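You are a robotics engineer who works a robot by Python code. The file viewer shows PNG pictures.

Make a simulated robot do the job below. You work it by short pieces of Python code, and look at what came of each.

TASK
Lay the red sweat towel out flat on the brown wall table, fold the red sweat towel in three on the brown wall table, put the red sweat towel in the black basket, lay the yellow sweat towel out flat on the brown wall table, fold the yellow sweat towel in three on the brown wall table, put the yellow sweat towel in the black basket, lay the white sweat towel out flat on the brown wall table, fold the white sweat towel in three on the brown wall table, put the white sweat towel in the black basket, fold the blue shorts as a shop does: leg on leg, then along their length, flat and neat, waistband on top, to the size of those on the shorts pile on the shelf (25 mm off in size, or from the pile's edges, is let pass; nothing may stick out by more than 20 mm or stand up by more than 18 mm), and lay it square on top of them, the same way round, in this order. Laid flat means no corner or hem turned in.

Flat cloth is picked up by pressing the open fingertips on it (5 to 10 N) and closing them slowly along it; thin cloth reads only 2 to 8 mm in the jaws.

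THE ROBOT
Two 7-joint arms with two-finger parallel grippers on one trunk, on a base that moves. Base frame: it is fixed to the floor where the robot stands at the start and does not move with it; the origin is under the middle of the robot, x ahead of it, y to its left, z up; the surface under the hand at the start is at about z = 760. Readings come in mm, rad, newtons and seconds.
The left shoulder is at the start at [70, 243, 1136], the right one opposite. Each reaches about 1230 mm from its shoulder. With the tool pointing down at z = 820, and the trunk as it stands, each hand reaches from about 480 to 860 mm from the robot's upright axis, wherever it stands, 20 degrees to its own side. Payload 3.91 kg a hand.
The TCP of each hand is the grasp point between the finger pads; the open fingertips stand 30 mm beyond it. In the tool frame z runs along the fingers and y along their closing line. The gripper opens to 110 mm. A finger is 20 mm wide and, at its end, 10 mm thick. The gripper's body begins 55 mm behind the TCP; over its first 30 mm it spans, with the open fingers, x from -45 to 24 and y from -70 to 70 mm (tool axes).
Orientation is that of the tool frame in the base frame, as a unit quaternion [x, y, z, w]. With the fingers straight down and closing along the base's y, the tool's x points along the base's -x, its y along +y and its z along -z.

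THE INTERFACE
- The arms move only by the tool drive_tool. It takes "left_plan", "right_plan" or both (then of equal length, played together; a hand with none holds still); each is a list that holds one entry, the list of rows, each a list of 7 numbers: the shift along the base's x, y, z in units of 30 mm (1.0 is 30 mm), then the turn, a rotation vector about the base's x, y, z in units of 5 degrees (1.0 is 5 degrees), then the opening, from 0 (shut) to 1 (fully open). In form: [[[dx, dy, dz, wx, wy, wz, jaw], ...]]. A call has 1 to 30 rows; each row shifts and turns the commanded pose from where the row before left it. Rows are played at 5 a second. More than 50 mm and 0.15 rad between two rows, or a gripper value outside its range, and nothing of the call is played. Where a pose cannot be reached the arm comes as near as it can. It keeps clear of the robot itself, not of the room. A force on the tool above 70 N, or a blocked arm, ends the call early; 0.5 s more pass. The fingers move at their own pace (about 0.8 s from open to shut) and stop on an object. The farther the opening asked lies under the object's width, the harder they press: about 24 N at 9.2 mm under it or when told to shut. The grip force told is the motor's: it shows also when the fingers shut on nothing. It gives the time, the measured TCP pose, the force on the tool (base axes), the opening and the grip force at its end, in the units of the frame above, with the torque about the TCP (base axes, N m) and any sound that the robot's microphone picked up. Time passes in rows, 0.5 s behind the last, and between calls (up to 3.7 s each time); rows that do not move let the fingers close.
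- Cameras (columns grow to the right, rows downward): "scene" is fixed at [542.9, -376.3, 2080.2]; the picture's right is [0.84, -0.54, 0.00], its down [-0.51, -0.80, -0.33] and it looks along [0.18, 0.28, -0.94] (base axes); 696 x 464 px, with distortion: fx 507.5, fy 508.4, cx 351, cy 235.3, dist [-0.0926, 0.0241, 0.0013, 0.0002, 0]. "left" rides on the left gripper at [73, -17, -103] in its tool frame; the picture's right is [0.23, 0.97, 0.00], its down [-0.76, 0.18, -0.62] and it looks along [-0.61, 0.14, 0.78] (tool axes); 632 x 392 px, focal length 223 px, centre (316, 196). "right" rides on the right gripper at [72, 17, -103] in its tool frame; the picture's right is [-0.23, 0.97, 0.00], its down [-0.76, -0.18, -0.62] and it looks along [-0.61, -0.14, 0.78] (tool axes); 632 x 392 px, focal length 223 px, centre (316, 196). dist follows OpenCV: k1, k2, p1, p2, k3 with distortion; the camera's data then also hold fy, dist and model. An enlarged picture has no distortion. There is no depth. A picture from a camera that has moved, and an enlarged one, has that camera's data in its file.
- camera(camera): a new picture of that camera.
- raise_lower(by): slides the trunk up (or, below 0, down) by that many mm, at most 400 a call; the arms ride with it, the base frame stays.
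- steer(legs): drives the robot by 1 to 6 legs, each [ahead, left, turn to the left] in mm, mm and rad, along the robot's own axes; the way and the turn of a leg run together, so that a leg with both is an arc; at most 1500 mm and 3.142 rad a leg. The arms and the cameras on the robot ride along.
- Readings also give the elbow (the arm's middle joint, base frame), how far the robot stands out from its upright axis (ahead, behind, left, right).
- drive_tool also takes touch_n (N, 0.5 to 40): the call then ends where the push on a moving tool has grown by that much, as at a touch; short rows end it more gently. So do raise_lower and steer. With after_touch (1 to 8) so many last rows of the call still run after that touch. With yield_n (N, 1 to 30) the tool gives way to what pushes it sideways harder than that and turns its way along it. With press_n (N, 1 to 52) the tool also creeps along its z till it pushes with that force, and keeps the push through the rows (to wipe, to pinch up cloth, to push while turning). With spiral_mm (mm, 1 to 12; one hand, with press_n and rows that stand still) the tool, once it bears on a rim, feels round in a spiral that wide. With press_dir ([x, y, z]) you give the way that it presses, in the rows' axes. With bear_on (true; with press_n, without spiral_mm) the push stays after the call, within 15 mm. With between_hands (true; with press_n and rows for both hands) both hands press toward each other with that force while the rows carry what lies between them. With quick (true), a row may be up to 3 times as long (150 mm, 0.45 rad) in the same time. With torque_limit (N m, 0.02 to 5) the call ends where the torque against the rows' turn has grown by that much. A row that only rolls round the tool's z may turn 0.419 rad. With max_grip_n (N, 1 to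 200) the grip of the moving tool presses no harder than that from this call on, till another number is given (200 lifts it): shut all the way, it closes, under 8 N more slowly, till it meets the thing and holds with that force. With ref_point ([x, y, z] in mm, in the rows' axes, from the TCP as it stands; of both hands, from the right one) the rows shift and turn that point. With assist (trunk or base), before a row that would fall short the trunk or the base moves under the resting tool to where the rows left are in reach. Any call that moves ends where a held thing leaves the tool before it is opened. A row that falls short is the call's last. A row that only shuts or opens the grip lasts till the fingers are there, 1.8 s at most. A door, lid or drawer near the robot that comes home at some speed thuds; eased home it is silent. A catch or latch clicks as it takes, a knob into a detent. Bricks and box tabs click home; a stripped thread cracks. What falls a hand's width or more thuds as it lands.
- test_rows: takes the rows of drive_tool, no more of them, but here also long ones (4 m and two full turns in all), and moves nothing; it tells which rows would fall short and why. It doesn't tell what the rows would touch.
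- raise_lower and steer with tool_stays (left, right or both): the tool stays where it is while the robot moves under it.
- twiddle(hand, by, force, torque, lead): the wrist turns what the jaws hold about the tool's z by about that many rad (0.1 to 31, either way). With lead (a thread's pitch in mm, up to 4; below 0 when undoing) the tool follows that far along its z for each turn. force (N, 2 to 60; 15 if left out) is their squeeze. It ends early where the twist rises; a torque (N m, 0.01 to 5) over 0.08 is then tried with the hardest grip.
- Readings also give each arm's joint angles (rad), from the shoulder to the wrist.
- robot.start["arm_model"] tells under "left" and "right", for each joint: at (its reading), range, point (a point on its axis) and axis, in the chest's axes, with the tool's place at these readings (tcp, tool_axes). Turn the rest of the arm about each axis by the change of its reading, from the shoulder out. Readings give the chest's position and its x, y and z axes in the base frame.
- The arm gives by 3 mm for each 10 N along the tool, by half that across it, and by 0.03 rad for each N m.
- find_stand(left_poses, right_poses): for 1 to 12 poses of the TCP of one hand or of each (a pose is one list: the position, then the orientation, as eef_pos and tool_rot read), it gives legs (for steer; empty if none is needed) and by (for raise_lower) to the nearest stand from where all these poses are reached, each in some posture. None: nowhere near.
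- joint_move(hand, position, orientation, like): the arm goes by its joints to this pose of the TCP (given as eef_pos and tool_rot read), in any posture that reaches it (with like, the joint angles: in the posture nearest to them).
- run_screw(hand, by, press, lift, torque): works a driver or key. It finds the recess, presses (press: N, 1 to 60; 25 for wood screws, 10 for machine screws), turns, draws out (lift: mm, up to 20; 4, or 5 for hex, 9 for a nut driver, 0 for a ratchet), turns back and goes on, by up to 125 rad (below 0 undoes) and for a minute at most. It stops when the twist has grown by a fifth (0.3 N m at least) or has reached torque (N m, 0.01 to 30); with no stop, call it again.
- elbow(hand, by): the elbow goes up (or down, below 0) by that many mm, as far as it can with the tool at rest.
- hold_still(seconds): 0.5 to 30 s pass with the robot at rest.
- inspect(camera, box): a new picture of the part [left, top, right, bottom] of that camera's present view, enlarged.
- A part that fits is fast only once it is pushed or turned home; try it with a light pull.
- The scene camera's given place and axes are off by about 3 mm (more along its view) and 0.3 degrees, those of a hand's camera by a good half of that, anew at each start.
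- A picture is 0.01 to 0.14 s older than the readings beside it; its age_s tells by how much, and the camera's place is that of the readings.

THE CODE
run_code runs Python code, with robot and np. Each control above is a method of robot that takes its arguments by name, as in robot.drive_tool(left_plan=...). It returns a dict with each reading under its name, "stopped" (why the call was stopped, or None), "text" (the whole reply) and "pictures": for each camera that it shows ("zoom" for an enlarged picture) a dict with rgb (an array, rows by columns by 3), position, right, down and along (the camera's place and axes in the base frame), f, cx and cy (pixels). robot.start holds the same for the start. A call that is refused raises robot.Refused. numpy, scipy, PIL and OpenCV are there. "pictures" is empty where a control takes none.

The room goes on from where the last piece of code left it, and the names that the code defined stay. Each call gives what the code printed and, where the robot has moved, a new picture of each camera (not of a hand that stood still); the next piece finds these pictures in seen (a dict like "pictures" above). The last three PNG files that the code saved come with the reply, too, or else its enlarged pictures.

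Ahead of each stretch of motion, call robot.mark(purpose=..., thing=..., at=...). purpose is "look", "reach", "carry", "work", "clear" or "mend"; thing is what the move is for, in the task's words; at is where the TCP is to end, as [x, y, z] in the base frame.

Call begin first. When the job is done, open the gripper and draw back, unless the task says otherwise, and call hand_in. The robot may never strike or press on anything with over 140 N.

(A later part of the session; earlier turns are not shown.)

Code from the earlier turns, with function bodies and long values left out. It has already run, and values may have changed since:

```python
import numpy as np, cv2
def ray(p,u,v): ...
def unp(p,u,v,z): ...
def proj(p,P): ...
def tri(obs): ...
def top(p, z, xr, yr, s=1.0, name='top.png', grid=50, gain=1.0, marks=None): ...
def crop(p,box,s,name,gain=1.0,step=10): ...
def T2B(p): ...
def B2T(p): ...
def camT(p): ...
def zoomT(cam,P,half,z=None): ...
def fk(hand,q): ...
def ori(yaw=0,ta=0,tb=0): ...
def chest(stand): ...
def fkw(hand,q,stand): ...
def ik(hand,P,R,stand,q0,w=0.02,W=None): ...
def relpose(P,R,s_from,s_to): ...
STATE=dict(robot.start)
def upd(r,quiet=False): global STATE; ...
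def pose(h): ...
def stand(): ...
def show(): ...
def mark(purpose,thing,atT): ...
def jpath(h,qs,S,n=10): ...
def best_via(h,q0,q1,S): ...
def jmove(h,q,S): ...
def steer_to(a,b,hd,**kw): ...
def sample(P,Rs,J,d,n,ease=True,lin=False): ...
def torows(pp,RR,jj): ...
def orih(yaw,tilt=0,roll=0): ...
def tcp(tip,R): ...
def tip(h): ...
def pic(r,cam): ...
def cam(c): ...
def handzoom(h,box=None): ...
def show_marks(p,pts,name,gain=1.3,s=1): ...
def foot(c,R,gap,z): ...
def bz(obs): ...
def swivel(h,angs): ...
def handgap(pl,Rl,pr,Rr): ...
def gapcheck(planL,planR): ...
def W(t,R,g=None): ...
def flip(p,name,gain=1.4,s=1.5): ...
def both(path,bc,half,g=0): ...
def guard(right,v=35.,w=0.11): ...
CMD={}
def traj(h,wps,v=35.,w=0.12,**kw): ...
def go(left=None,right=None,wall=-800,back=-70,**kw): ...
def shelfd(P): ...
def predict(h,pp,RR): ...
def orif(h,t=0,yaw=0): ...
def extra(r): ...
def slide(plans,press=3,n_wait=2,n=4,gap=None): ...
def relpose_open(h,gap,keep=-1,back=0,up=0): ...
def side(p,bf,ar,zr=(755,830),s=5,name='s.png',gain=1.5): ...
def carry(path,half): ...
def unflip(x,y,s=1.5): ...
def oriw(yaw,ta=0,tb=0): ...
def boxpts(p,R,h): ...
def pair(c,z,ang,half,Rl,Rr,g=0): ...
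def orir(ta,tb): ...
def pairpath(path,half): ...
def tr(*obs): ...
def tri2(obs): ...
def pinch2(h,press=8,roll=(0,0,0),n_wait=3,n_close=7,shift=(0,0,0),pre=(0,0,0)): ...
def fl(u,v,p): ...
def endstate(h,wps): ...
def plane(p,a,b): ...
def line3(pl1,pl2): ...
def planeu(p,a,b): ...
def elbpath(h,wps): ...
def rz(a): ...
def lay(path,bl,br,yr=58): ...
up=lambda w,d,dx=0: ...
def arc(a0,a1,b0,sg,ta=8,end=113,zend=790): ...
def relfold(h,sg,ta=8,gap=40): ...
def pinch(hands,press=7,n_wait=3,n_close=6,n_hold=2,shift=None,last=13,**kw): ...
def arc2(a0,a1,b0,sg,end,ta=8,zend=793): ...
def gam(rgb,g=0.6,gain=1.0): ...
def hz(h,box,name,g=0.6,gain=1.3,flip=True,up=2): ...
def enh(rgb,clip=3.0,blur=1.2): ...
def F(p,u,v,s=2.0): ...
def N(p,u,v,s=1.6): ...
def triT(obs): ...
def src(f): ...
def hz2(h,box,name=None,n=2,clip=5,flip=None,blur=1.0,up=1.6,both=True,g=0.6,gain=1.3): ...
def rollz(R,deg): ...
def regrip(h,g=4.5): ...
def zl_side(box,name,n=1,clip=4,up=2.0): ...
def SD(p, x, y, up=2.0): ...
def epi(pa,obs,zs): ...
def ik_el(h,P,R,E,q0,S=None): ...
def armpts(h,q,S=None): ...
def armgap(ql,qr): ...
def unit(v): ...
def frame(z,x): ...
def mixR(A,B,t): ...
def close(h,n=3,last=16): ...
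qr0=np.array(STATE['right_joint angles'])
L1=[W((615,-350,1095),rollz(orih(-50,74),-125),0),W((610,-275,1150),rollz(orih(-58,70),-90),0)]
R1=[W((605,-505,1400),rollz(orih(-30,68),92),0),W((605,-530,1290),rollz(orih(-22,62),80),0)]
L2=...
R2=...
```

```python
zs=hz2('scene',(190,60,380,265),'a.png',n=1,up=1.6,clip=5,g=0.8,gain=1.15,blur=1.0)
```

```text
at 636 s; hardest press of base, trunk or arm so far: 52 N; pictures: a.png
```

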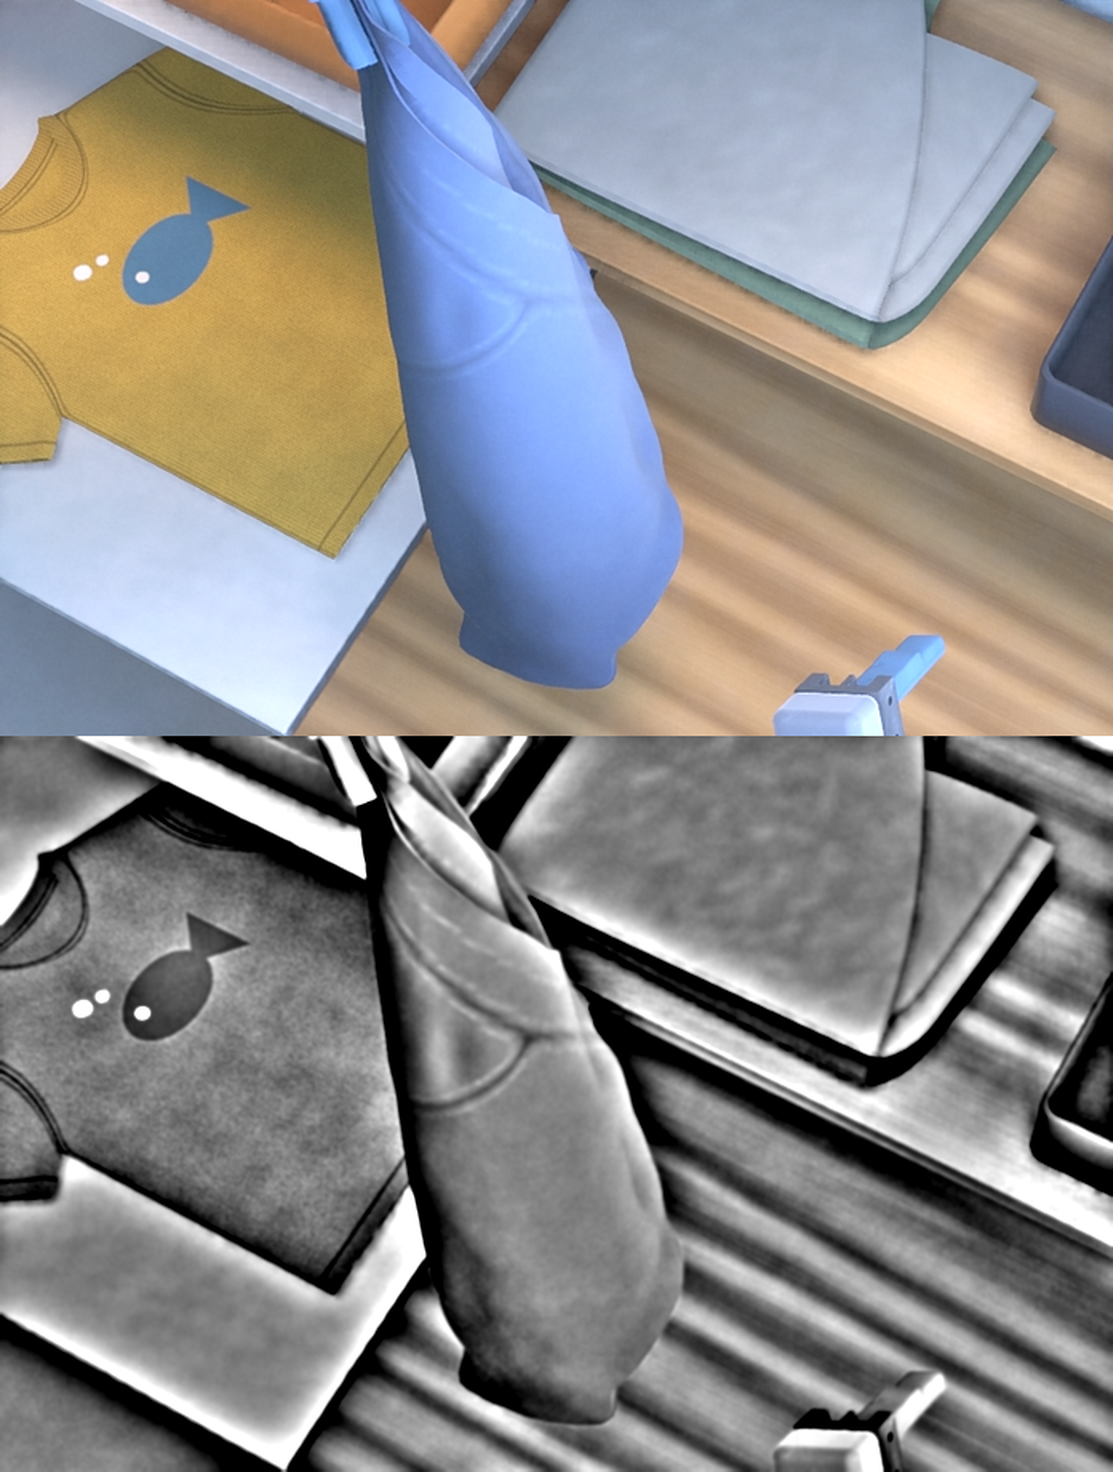

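```python
for yw,ta,tb in [(-215,-10,-8),(-245,-5,-10),(-260,0,-15)]:
    L=[W((600,-250,1490),ori(-155,-22,-18),0),W((600,-270,1490),ori(-190,-16,-10),0),W((600,-280,1490),ori(yw,ta,tb),0)]
    go(left=L,w=0.12,dry=True)
print(swivel('right',[-40,-25,-12,0,12]))
```

```text
left q min [ 1.43  0.5  -1.03  1.82  1.86 -1.98 -2.17] max [ 1.5   0.77 -0.99  1.91  2.15 -1.57 -0.79] err [0. 0.] elbow end [ 578.  165. 1448.] arm-shelf gap 308 lowest body z 1521
rows 16
every row is in reach
left q min [ 1.43  0.49 -1.03  1.82  1.78 -1.98 -2.68] max [ 1.5   0.77 -0.94  1.91  2.15 -1.57 -0.79] err [0. 0.] elbow end [ 578.  161. 1435.] arm-shelf gap 296 lowest body z 1521
rows 21
every row is in reach
left q min [ 1.43  0.51 -1.03  1.82  1.7  -1.96 -2.95] max [ 1.5   0.77 -0.9   1.97  2.15 -1.57 -0.79] err [0. 0.] elbow end [ 573.  175. 1425.] arm-shelf gap 289 lowest body z 1521
rows 23
every row is in reach
[(-40, array([ 112., -890., 1126.])), (-25, array([  77., -810., 1039.])), (-12, array([  56., -722.,  981.])), (0, array([  45., -631.,  945.])), (12, array([  42., -534.,  926.]))]
at 639 s; hardest press of base, trunk or arm so far: 52 N; pictures: scene
```

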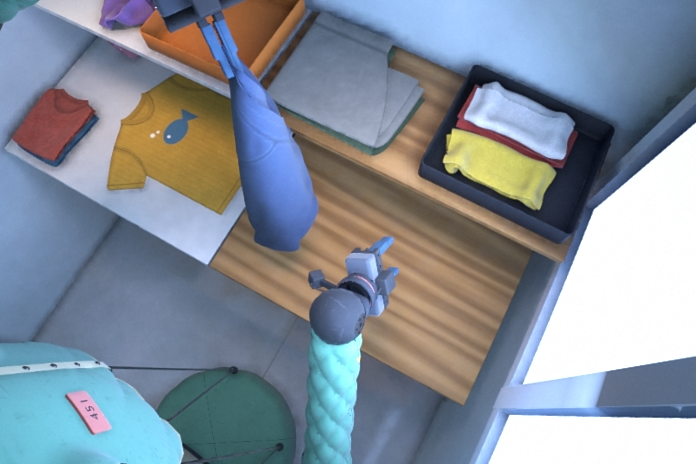

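```python
mark('reach','blue shorts',[530,-470,1160])
r=robot.elbow(hand='right',by=-25); upd(r,True); print(B2T(STATE['right_elbow']).round()); CMD['right']=None
L=[W((600,-250,1495),ori(-155,-22,-18),0),W((605,-270,1500),ori(-190,-16,-10),0),W((610,-280,1505),ori(-228,-8,-10),0)]
Rw=[W((570,-510,1148),rollz(orih(-2,53),40),56),W((560,-490,1145),rollz(orih(4,54),25),56),W((550,-470,1140),rollz(orih(10,55),12),56)]
print(elbpath('right',Rw)[0].round()[-1])
go(left=L,right=Rw,w=0.11,dry=True)
```

```text
[  36. -518.  927.]
[   5. -712.  976.]
right arm reaches b -767 elbow a [34. 30. 25. 19. 15. 10.  7.  5.]
left q min [ 1.43  0.49 -1.03  1.8   1.83 -1.98 -2.41] max [ 1.5   0.78 -0.95  1.92  2.15 -1.56 -0.79] err [0. 0.] elbow end [ 579.  160. 1449.] arm-shelf gap 308 lowest body z 1521
right q min [-0.    0.06 -0.31  2.41 -0.04 -1.51  0.54] max [ 0.01  0.46 -0.13  2.46  0.22 -1.33  1.05] err [0. 0.] elbow end [   5. -712.  976.] arm-shelf gap 330 lowest body z 1130
rows 20
every row is in reach
at 641 s; hardest press of base, trunk or arm so far: 52 N; pictures: scene
```

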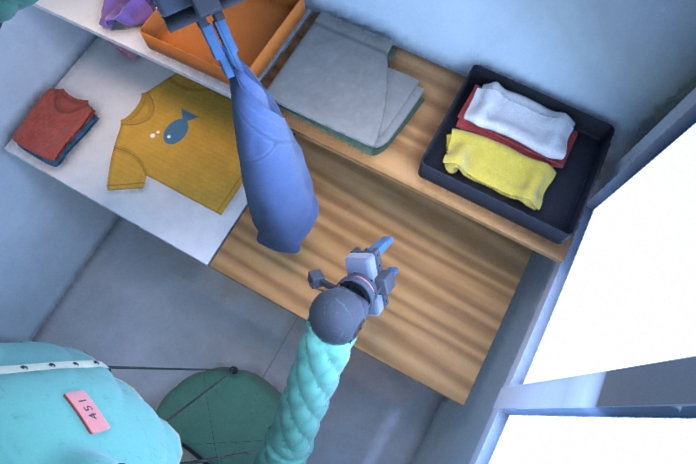

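```python
mark('work','blue shorts',L[-1][0])
r=go(left=L,right=Rw,w=0.11,tail=2)
```

```text
t 646.7 stopped None stand [ -41.9 -231.6   -7.5 1467. ]
  l tcp [ 615.4 -274.5 1534.4] z [-0.14 -0.17 -0.97] y [-0.72 -0.65  0.22] gap 3.4 g 24.1 F [ 1.3 -0.  -2. ] elb [ 549.  219. 1538.] q [ 1.7   0.61 -1.2   1.92  1.97 -1.78 -2.44]
  r tcp [ 525.7 -475.  1158. ] z [ 0.81  0.14 -0.58] y [-0.05  0.98  0.17] gap 54.3 g 0.1 F [ 0.2 -0.3  0.2] elb [  11. -708.  974.] q [ 0.02  0.44 -0.31  2.48  0.22 -1.36  0.53]
["left joints allow a turn about the tool's z of: [0.524, -6.109]", "right joints allow a turn about the tool's z of: [1.222, -5.236]", 'hardest press of base, trunk or arm so far: 52 N', 'stops so far: 3']
at 647 s; hardest press of base, trunk or arm so far: 52 N; pictures: scene, right, left
```

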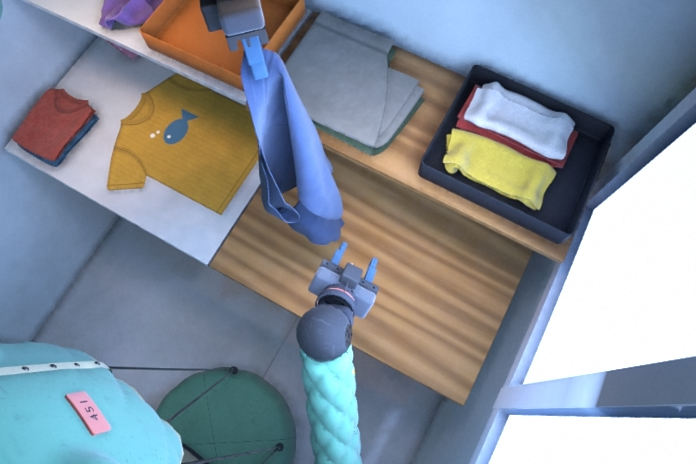

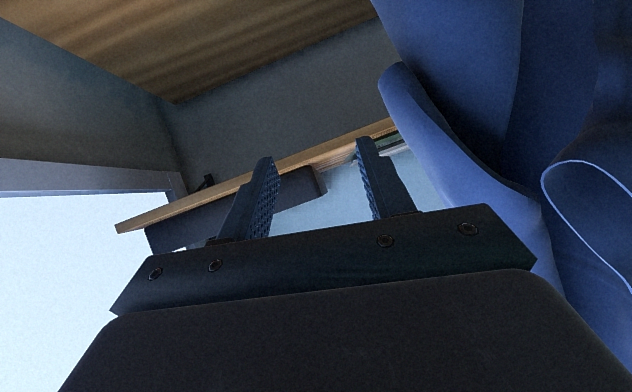

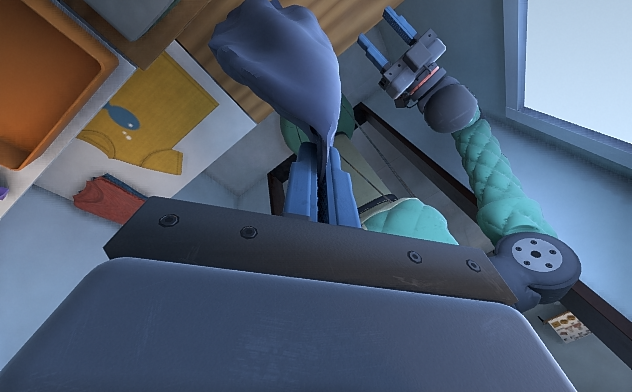

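```python
zs=hz2('scene',(235,130,355,250),'a.png',n=1,up=1.5,clip=5,g=0.8,gain=1.15,blur=1.0)
zr=hz2('right',(432,90,632,330),'b.png',n=1,up=1.6,clip=5,g=0.55,gain=1.5)
```

```text
at 652 s; hardest press of base, trunk or arm so far: 52 N; pictures: a.png, b.png
```

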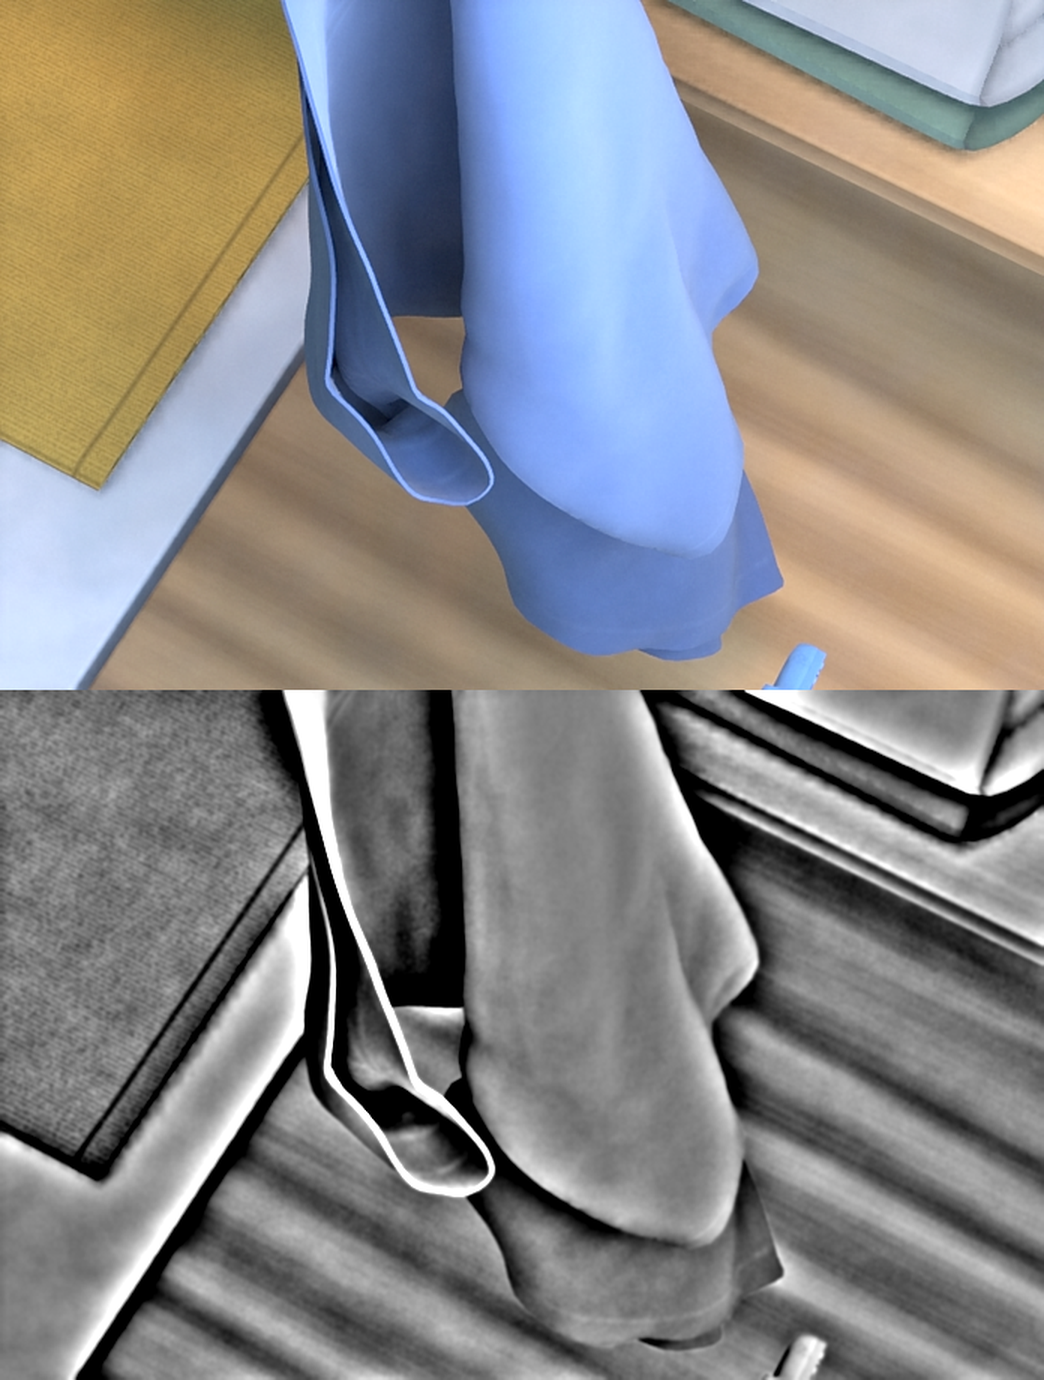

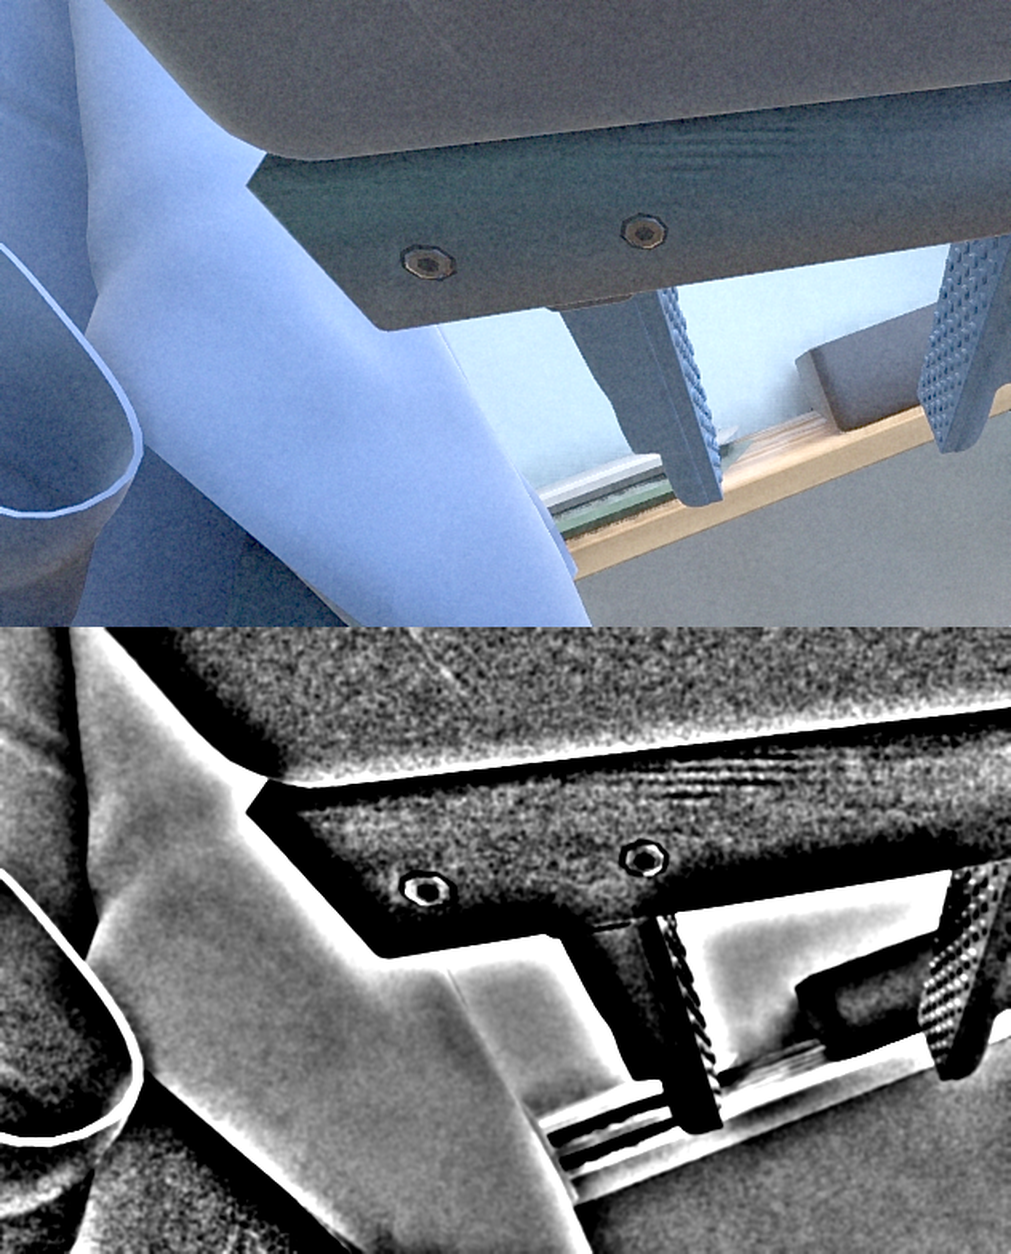

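```python
zs=hz2('scene',(245,175,325,240),'a.png',n=1,up=1.5,clip=5,g=0.8,gain=1.15,blur=1.5)
zr=hz2('right',(452,90,632,300),'b.png',n=1,up=1.6,clip=5,g=0.55,gain=1.5)
```

```text
at 654 s; hardest press of base, trunk or arm so far: 52 N; pictures: a.png, b.png
```

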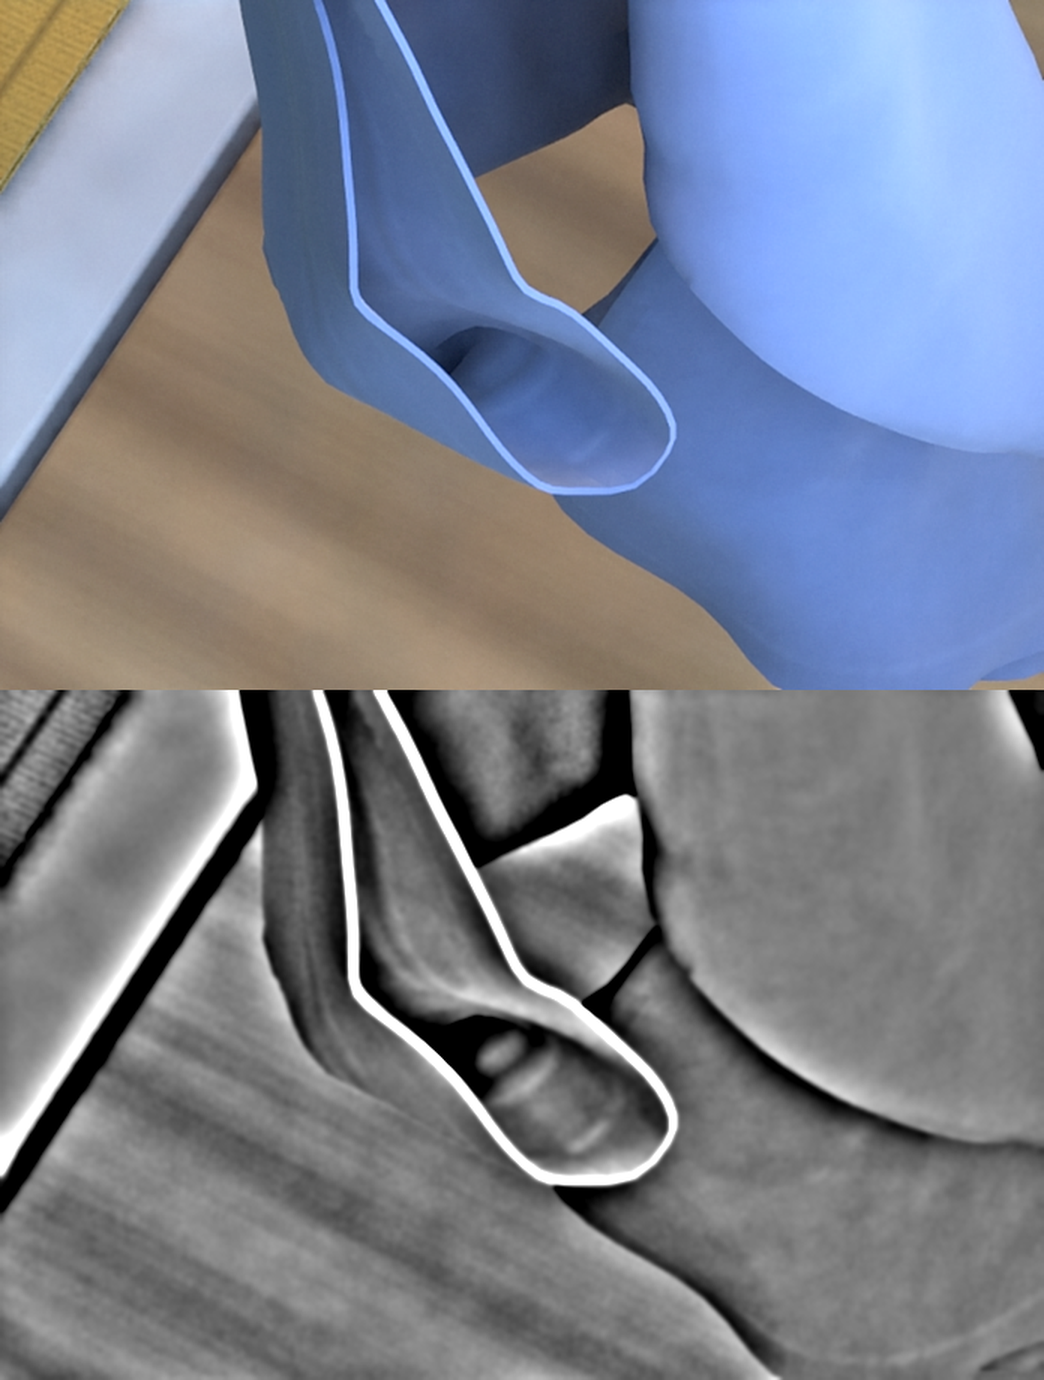

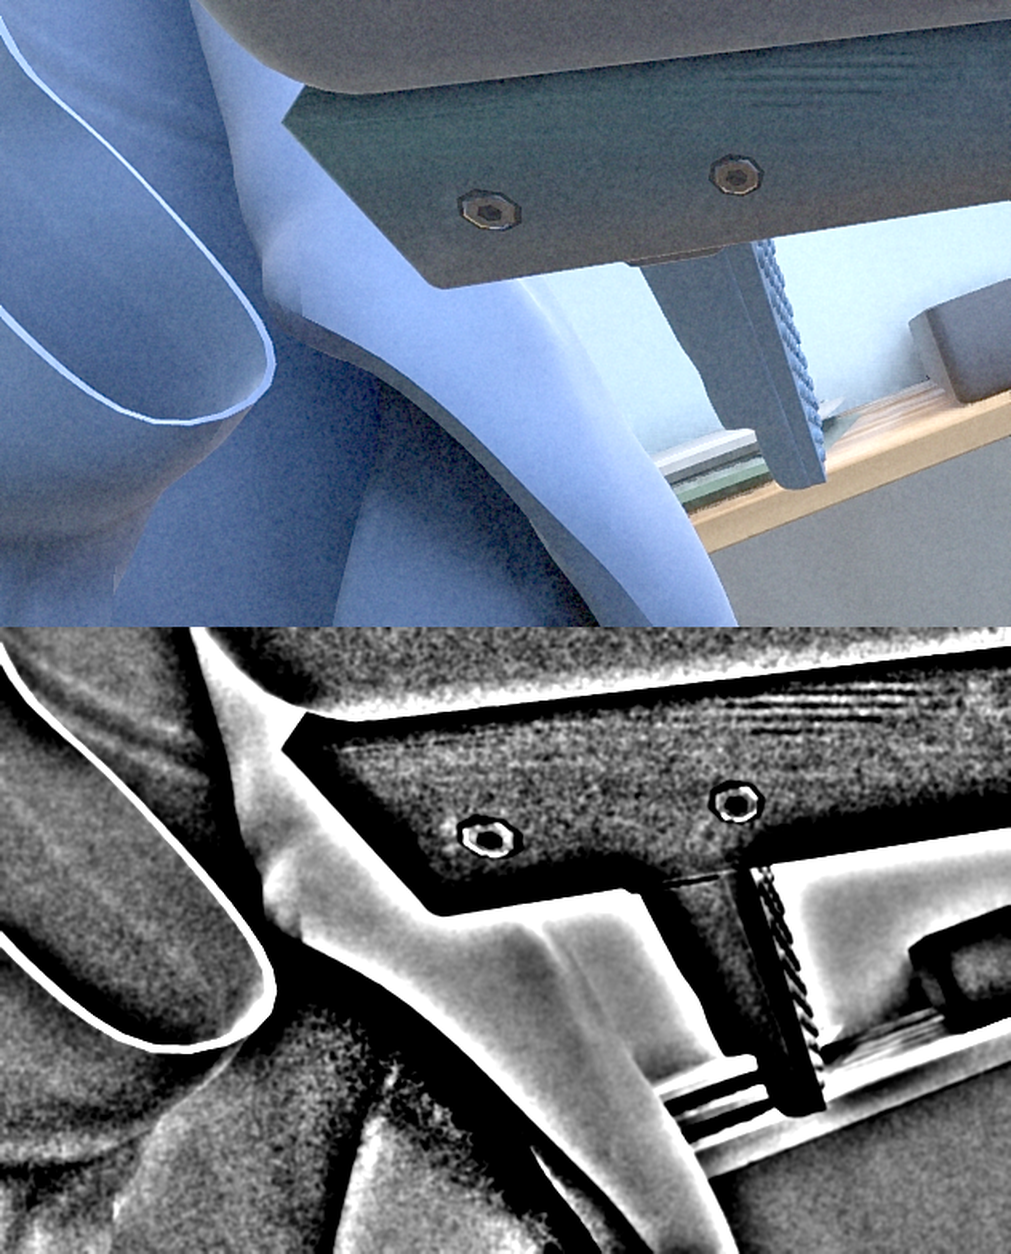

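```python
zs=hz2('scene',(255,180,315,235),'a.png',n=2,up=1.5,clip=7,g=0.8,gain=1.3,blur=2)
zr=hz2('right',(512,110,632,290),'b.png',n=2,up=1.6,clip=5,g=0.55,gain=1.5)
```

```text
at 654 s; hardest press of base, trunk or arm so far: 52 N; pictures: a.png, b.png
```

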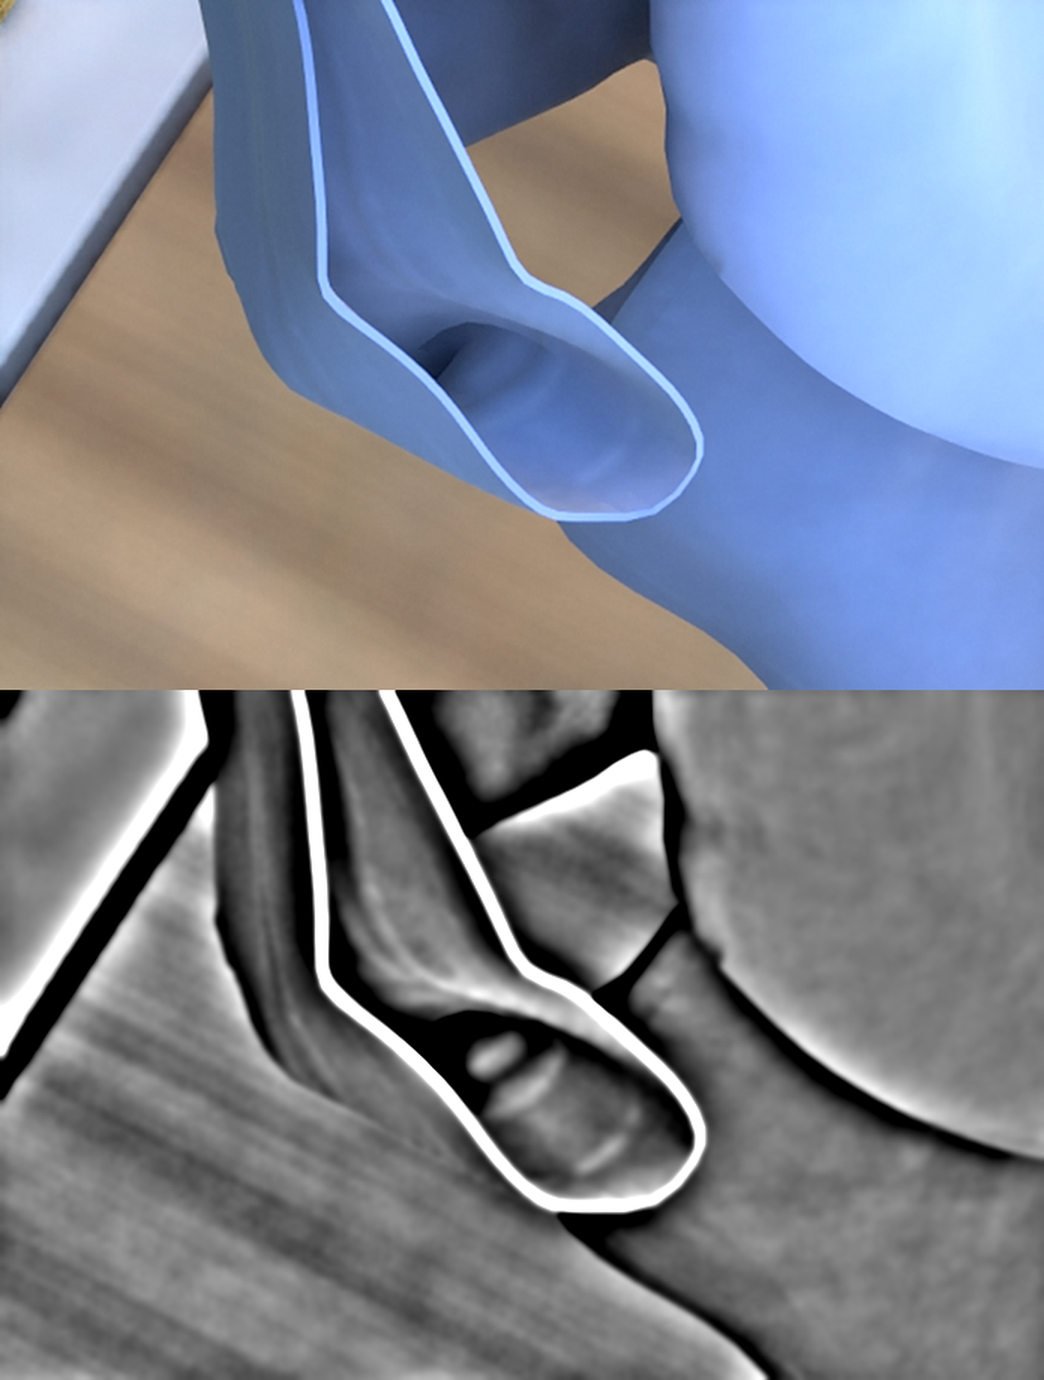

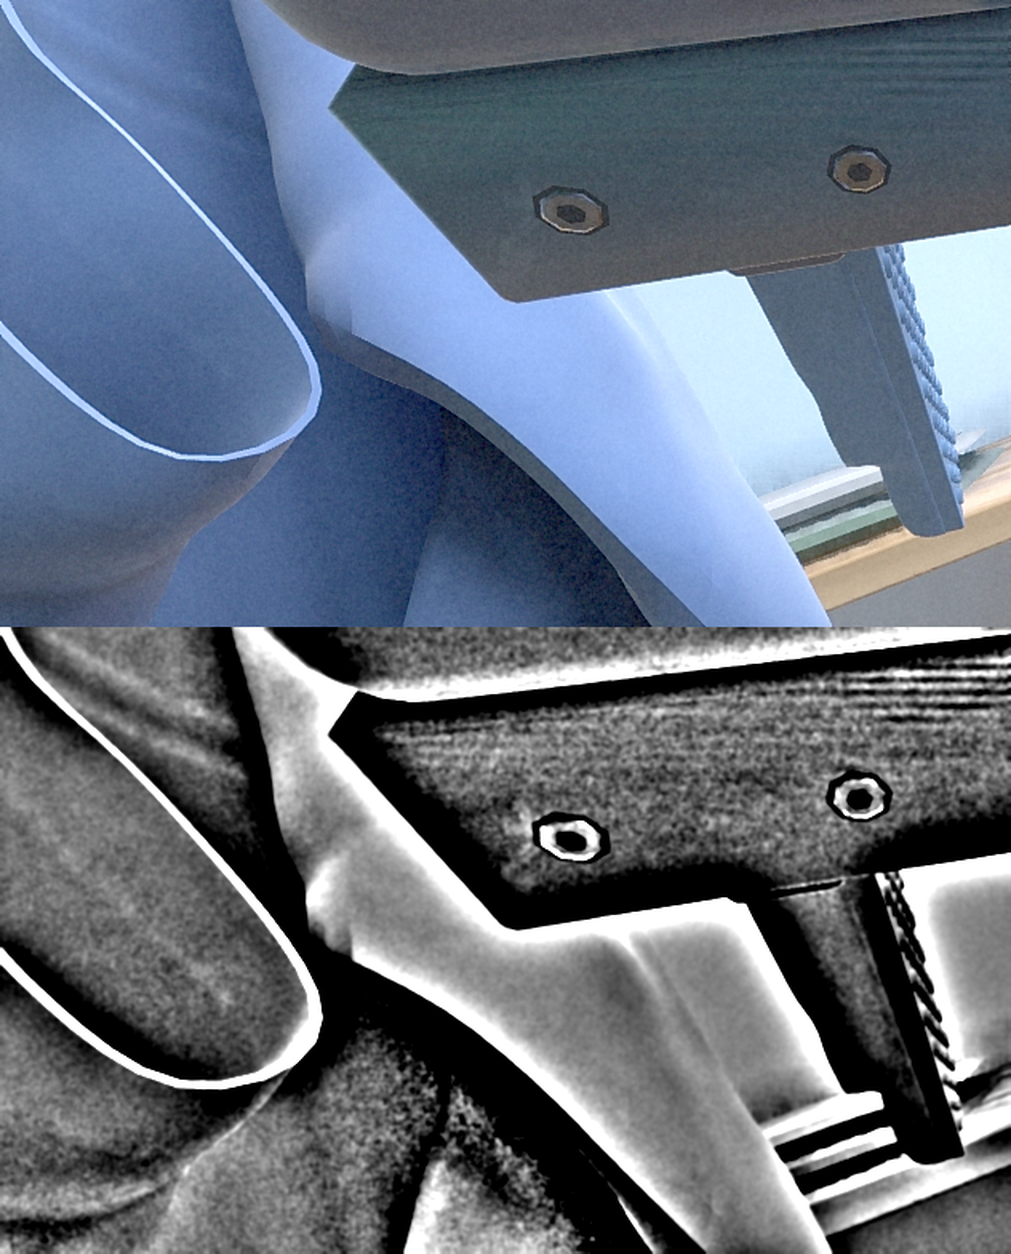

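```python
def densify(Pp,n=20):
    Pp=np.array(Pp,float); return np.concatenate([np.linspace(Pp[i],Pp[i+1],n,endpoint=False) for i in range(len(Pp)-1)]+[Pp[-1:]])
def match(obsA,obsB_curve):
    """for each ray in A the places where it crosses the curve B"""
    out=[]
    RB=[ray(*o) for o in obsB_curve]
    for ob in obsA:
        o,d=ray(*ob); sg=[]
        for (o2,d2) in RB:
            n=np.cross(d,d2); sg.append(np.dot(o2-o,n)/np.linalg.norm(n))
        sg=np.array(sg); idx=np.where(np.sign(sg[1:])!=np.sign(sg[:-1]))[0]
        if len(idx)==0: idx=[np.argmin(abs(sg))]
        out.append([(int(i),tri2([ob,obsB_curve[i]])[0].tolist(),round(float(sg[i]),1)) for i in idx])
    return out
curveR=densify([(0,0),(40,52),(120,128),(200,215),(270,300),(305,355),(316,385),(313,412),(290,435),(260,450),(222,458),(180,456),(140,443),(90,408),(40,365),(0,328)])
cB=[F(zr,u,v,1.6) for u,v in curveR]
ptsS=[(465,150),(525,280),(580,305),(630,350),(675,395),(697,430),(698,460),(680,492),(650,513),(605,517),(555,515),(520,490),(480,440),(440,390),(400,352)]
for p_,m in zip(ptsS,match([(zs,u/1.5,v/1.5) for u,v in ptsS],cB)): print(p_,m)
print(np.round(zr['position']))
```

```text
(465, 150) [(248, [569.7, -291.6, 1213.1], 0.1)]
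(525, 280) [(6, [537.7, -329.7, 1273.2], -0.0), (232, [558.6, -307.4, 1204.2], 0.0)]
(580, 305) [(37, [543.2, -333.0, 1256.3], -0.1), (201, [560.6, -315.0, 1199.0], 0.0)]
(630, 350) [(56, [545.5, -337.8, 1240.3], -0.1), (176, [558.4, -325.0, 1197.6], 0.2)]
(675, 395) [(76, [547.7, -342.0, 1223.2], -0.0), (150, [555.0, -335.0, 1198.8], 0.1)]
(697, 430) [(92, [547.6, -344.6, 1212.8], -0.0), (135, [551.2, -341.1, 1200.3], 0.0)]
(698, 460) [(86, [543.0, -347.6, 1214.5], -0.1), (141, [547.8, -343.1, 1198.2], 0.1)]
(680, 492) [(68, [534.6, -350.7, 1224.5], -0.1), (161, [543.1, -342.3, 1194.7], 0.1)]
(650, 513) [(48, [526.3, -351.9, 1236.7], -0.2), (186, [538.4, -339.7, 1193.3], 0.1)]
(605, 517) [(23, [519.1, -350.6, 1250.2], -0.2), (218, [534.2, -334.7, 1195.2], 0.1)]
(555, 515) [(259, [528.3, -330.8, 1204.9], 0.1)]
(520, 490) [(285, [526.5, -327.3, 1214.9], 0.1)]
(480, 440) [(300, [529.2, -320.8, 1221.6], 1.7)]
(440, 390) [(300, [533.6, -313.6, 1224.2], 4.9)]
(400, 352) [(300, [536.7, -307.3, 1226.3], 8.7)]
[ 398. -465. 1162.]
at 654 s; hardest press of base, trunk or arm so far: 52 N; pictures: none, as the robot has not moved
```

```python
B0=np.array([540.5,-340.5,1193.5])
o,dd=ray(zs,528/1.5,388/1.5)
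for z in (1190,1180,1170,1160):
    X=o+dd*(z-o[2])/dd[2]; uv=proj(zr,X); print(X.round(1),round(np.linalg.norm(X-B0),1),((np.array([631,391])-uv)*1.6).round(), unit(X-B0).round(2))
```

```text
[ 547.9 -312.2 1190. ] 29.4 [144. 522.] [ 0.25  0.96 -0.12]
[ 550.8 -309.1 1180. ] 35.7 [163. 579.] [ 0.29  0.88 -0.38]
[ 553.6 -306.  1170. ] 43.8 [182. 633.] [ 0.3   0.79 -0.54]
[ 556.5 -302.8 1160. ] 52.9 [199. 686.] [ 0.3   0.71 -0.63]
at 654 s; hardest press of base, trunk or arm so far: 52 N; pictures: none, as the robot has not moved
```

```python
print(tri2([F(zr,310,295,1.6),(zs,700/1.5,245/1.5)]), tri2([F(zr,355,340,1.6),(zs,722/1.5,275/1.5)]))
s_=unit([0.3,0.86,-0.42]); w_=unit([-0.12,0.33,0.93])
Rg=rollz(orih(54,80),-8); d=Rg[:,2]
Pg=B0+13*w_+25*s_-3*Rg[:,1]
print(Pg.round(1),Rg[:,1].round(2))
for X in [(547.6,-344.6,1213),(547.7,-342,1223),(540.5,-340.5,1193.5),(528,-331,1205),(526.5,-327,1215),(551,-308.5,1178)]: print(((np.array(X)-Pg)@Rg).round(1))
Rw=[W((522,-435,1170),rollz(orih(28,66),4),56),W(Pg-d*95,rollz(orih(46,76),-5),54),W(Pg-d*60,Rg,52)]
qr0=np.array(STATE['right_joint angles']); p0,R0=pose('right')
qt=ik_el('right',p0,R0,np.array([20,-510,925]),qr0)[0]
t=traj('right',Rw+[W(Pg,Rg,52)]); pp,RR,_=sample(*t,10,False); q=qt
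for i in range(1,11):
    q,e,er=ik('right',pp[i],RR[i].as_matrix(),stand(),q,w=0.01); print(q.round(2),round(e,1),fkw('right',q,stand())[2][3].round())
```

```text
(array([ 568.8, -333.7, 1225.9]), [0.4, 0.4]) (array([ 570.2, -336.5, 1215. ]), [0.6, 0.6])
[ 548.9 -316.4 1195.6] [-0.82  0.56 -0.14]
[-10.8 -17.2 -26.2]
[-21.1 -17.2 -25.8]
[  7.3  -6.4 -23.6]
[ -6.2   7.5 -25.3]
[-16.8   9.6 -24.7]
[15.4  5.1 10.6]
[-0.11  0.11 -0.1   2.48  0.3  -1.35  0.04] 0.0 [ -30. -535.  928.]
[-0.12  0.17 -0.09  2.48  0.41 -1.28 -0.03] 0.0 [ -42. -562.  932.]
[-0.13  0.22 -0.09  2.49  0.53 -1.21 -0.11] 0.0 [ -51. -590.  938.]
[-0.14  0.27 -0.09  2.49  0.64 -1.15 -0.19] 0.0 [ -56. -617.  945.]
[-0.14  0.32 -0.09  2.5   0.76 -1.1  -0.27] 0.0 [ -57. -644.  952.]
[-0.13  0.37 -0.1   2.5   0.88 -1.05 -0.37] 0.0 [ -54. -668.  960.]
[-0.11  0.41 -0.12  2.48  1.   -1.   -0.48] 0.0 [ -47. -687.  967.]
[-0.07  0.42 -0.16  2.41  1.14 -0.96 -0.63] 0.0 [ -26. -694.  969.]
[-0.02  0.39 -0.22  2.36  1.14 -0.95 -0.68] 0.0 [  -1. -681.  963.]
[ 0.03  0.33 -0.28  2.32  1.07 -0.95 -0.67] 0.0 [  25. -653.  953.]
at 654 s; hardest press of base, trunk or arm so far: 52 N; pictures: none, as the robot has not moved
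```

```python
mark('reach','blue shorts',tcp(Pg-d*55,Rg))
r=robot.elbow(hand='right',by=-60); upd(r,True); print(B2T(STATE['right_elbow']).round()); CMD['right']=None
Rw=[W((530,-432,1168),rollz(orih(28,65),4),52),W(Pg-d*90+np.array([10,-4,-8]),rollz(orih(45,74),-4),48),W(Pg-d*55,Rg,46)]
r=go(right=Rw,back=-80,tail=1)
zr=hz2('right',(196,40,436,210),'b.png',n=1,up=1.6,clip=5,g=0.55,gain=1.5)
for X in [(547.6,-344.6,1213),(540.5,-340.5,1193.5),(528,-331,1205),(551,-308.5,1178)]: print(((np.array([631,391])-proj(zr,X))*1.6).round())
```

```text
[  -5. -537.  927.]
t 659.4 stopped None stand [ -41.9 -231.6   -7.5 1466.4]
  l tcp [ 615.6 -274.9 1534.2] z [-0.14 -0.17 -0.97] y [-0.72 -0.65  0.22] gap 3.4 g 24.5 F [ 1.3 -0.  -2.4] elb [ 549.  219. 1538.] q [ 1.7   0.61 -1.2   1.92  1.98 -1.78 -2.44]
  r tcp [ 500.  -386.3 1210.2] z [ 0.57  0.8  -0.17] y [-0.82  0.56 -0.13] gap 45.4 g 0.0 F [0.  0.  0.5] elb [  -6. -721.  979.] q [-0.01  0.47 -0.24  2.42  1.14 -0.9  -0.61]
["right joints allow a turn about the tool's z of: [2.967, -5.236]", 'hardest press of base, trunk or arm so far: 52 N', 'stops so far: 3']
[563. 197.]
[536. 288.]
[459. 241.]
[494. 389.]
at 660 s; hardest press of base, trunk or arm so far: 52 N; pictures: scene, right, b.png
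```

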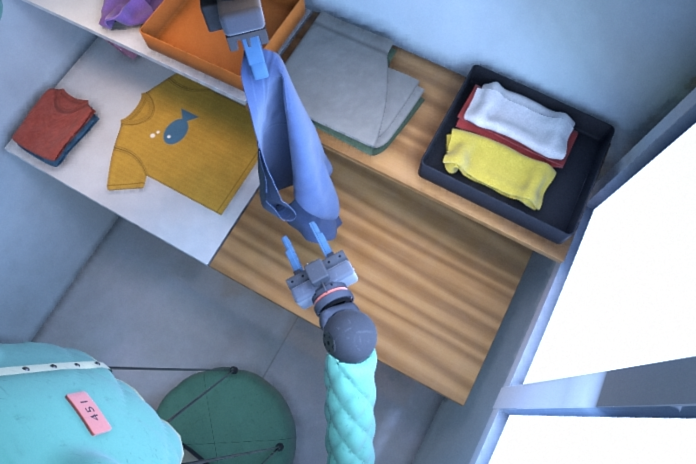

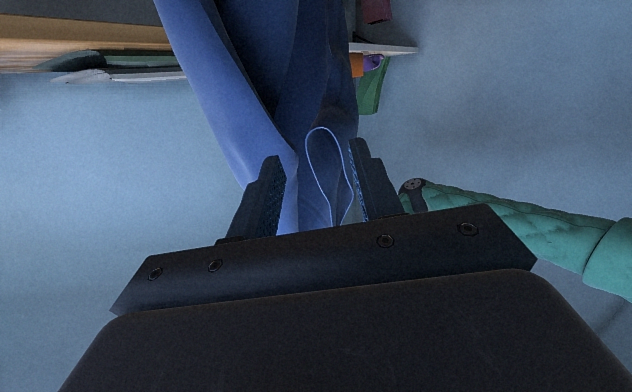

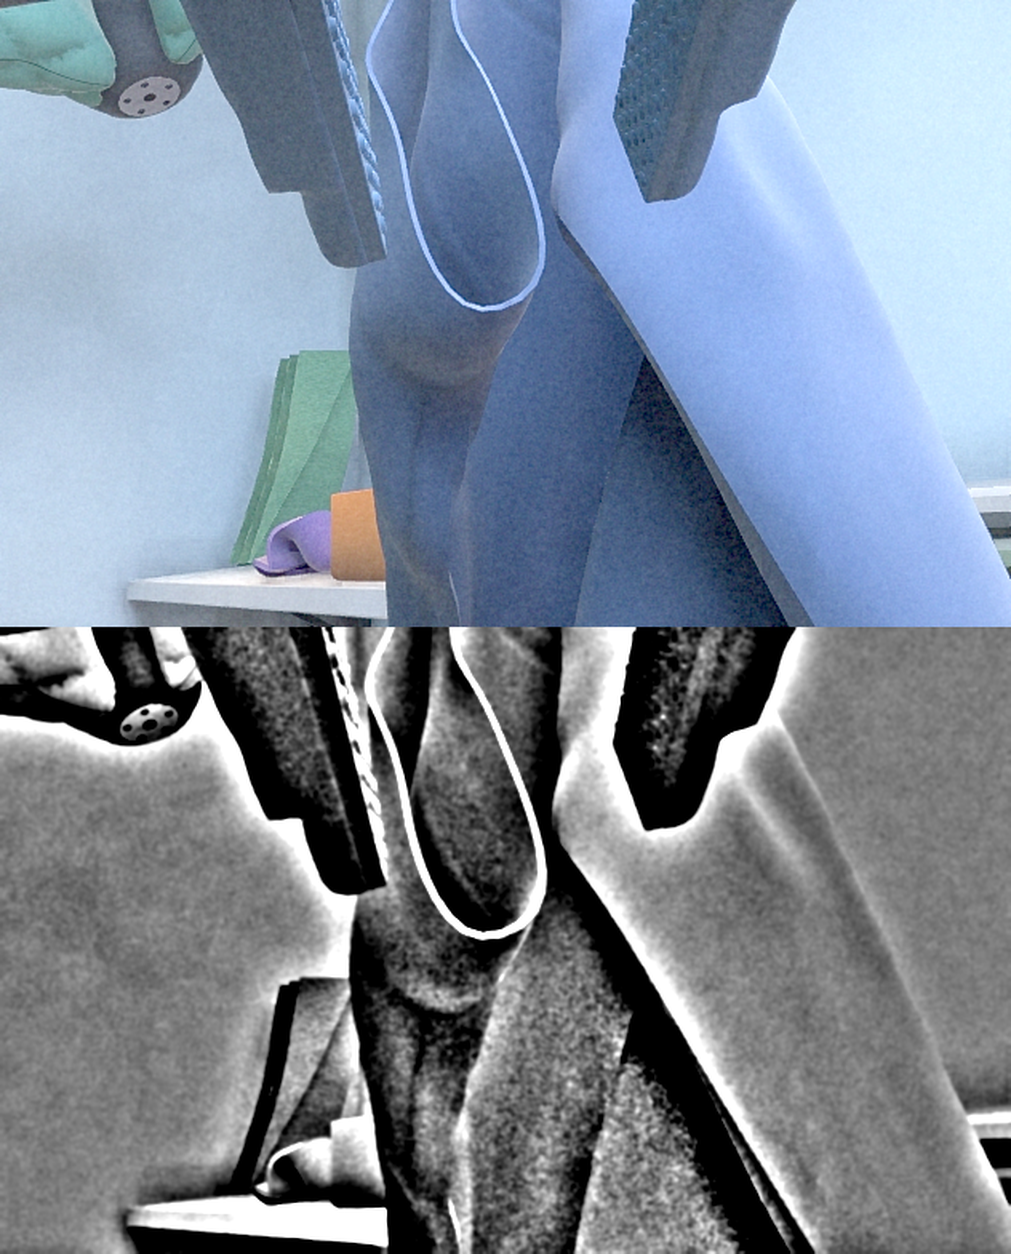

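```python
zs=hz2('scene',(255,180,315,235),'a.png',n=1,up=1.5,clip=7,g=0.8,gain=1.3,blur=2,both=False)
zr=hz2('right',(266,70,386,190),'b.png',n=2,up=1.6,clip=5,g=0.55,gain=1.5)
```

```text
at 660 s; hardest press of base, trunk or arm so far: 52 N; pictures: a.png, b.png
```

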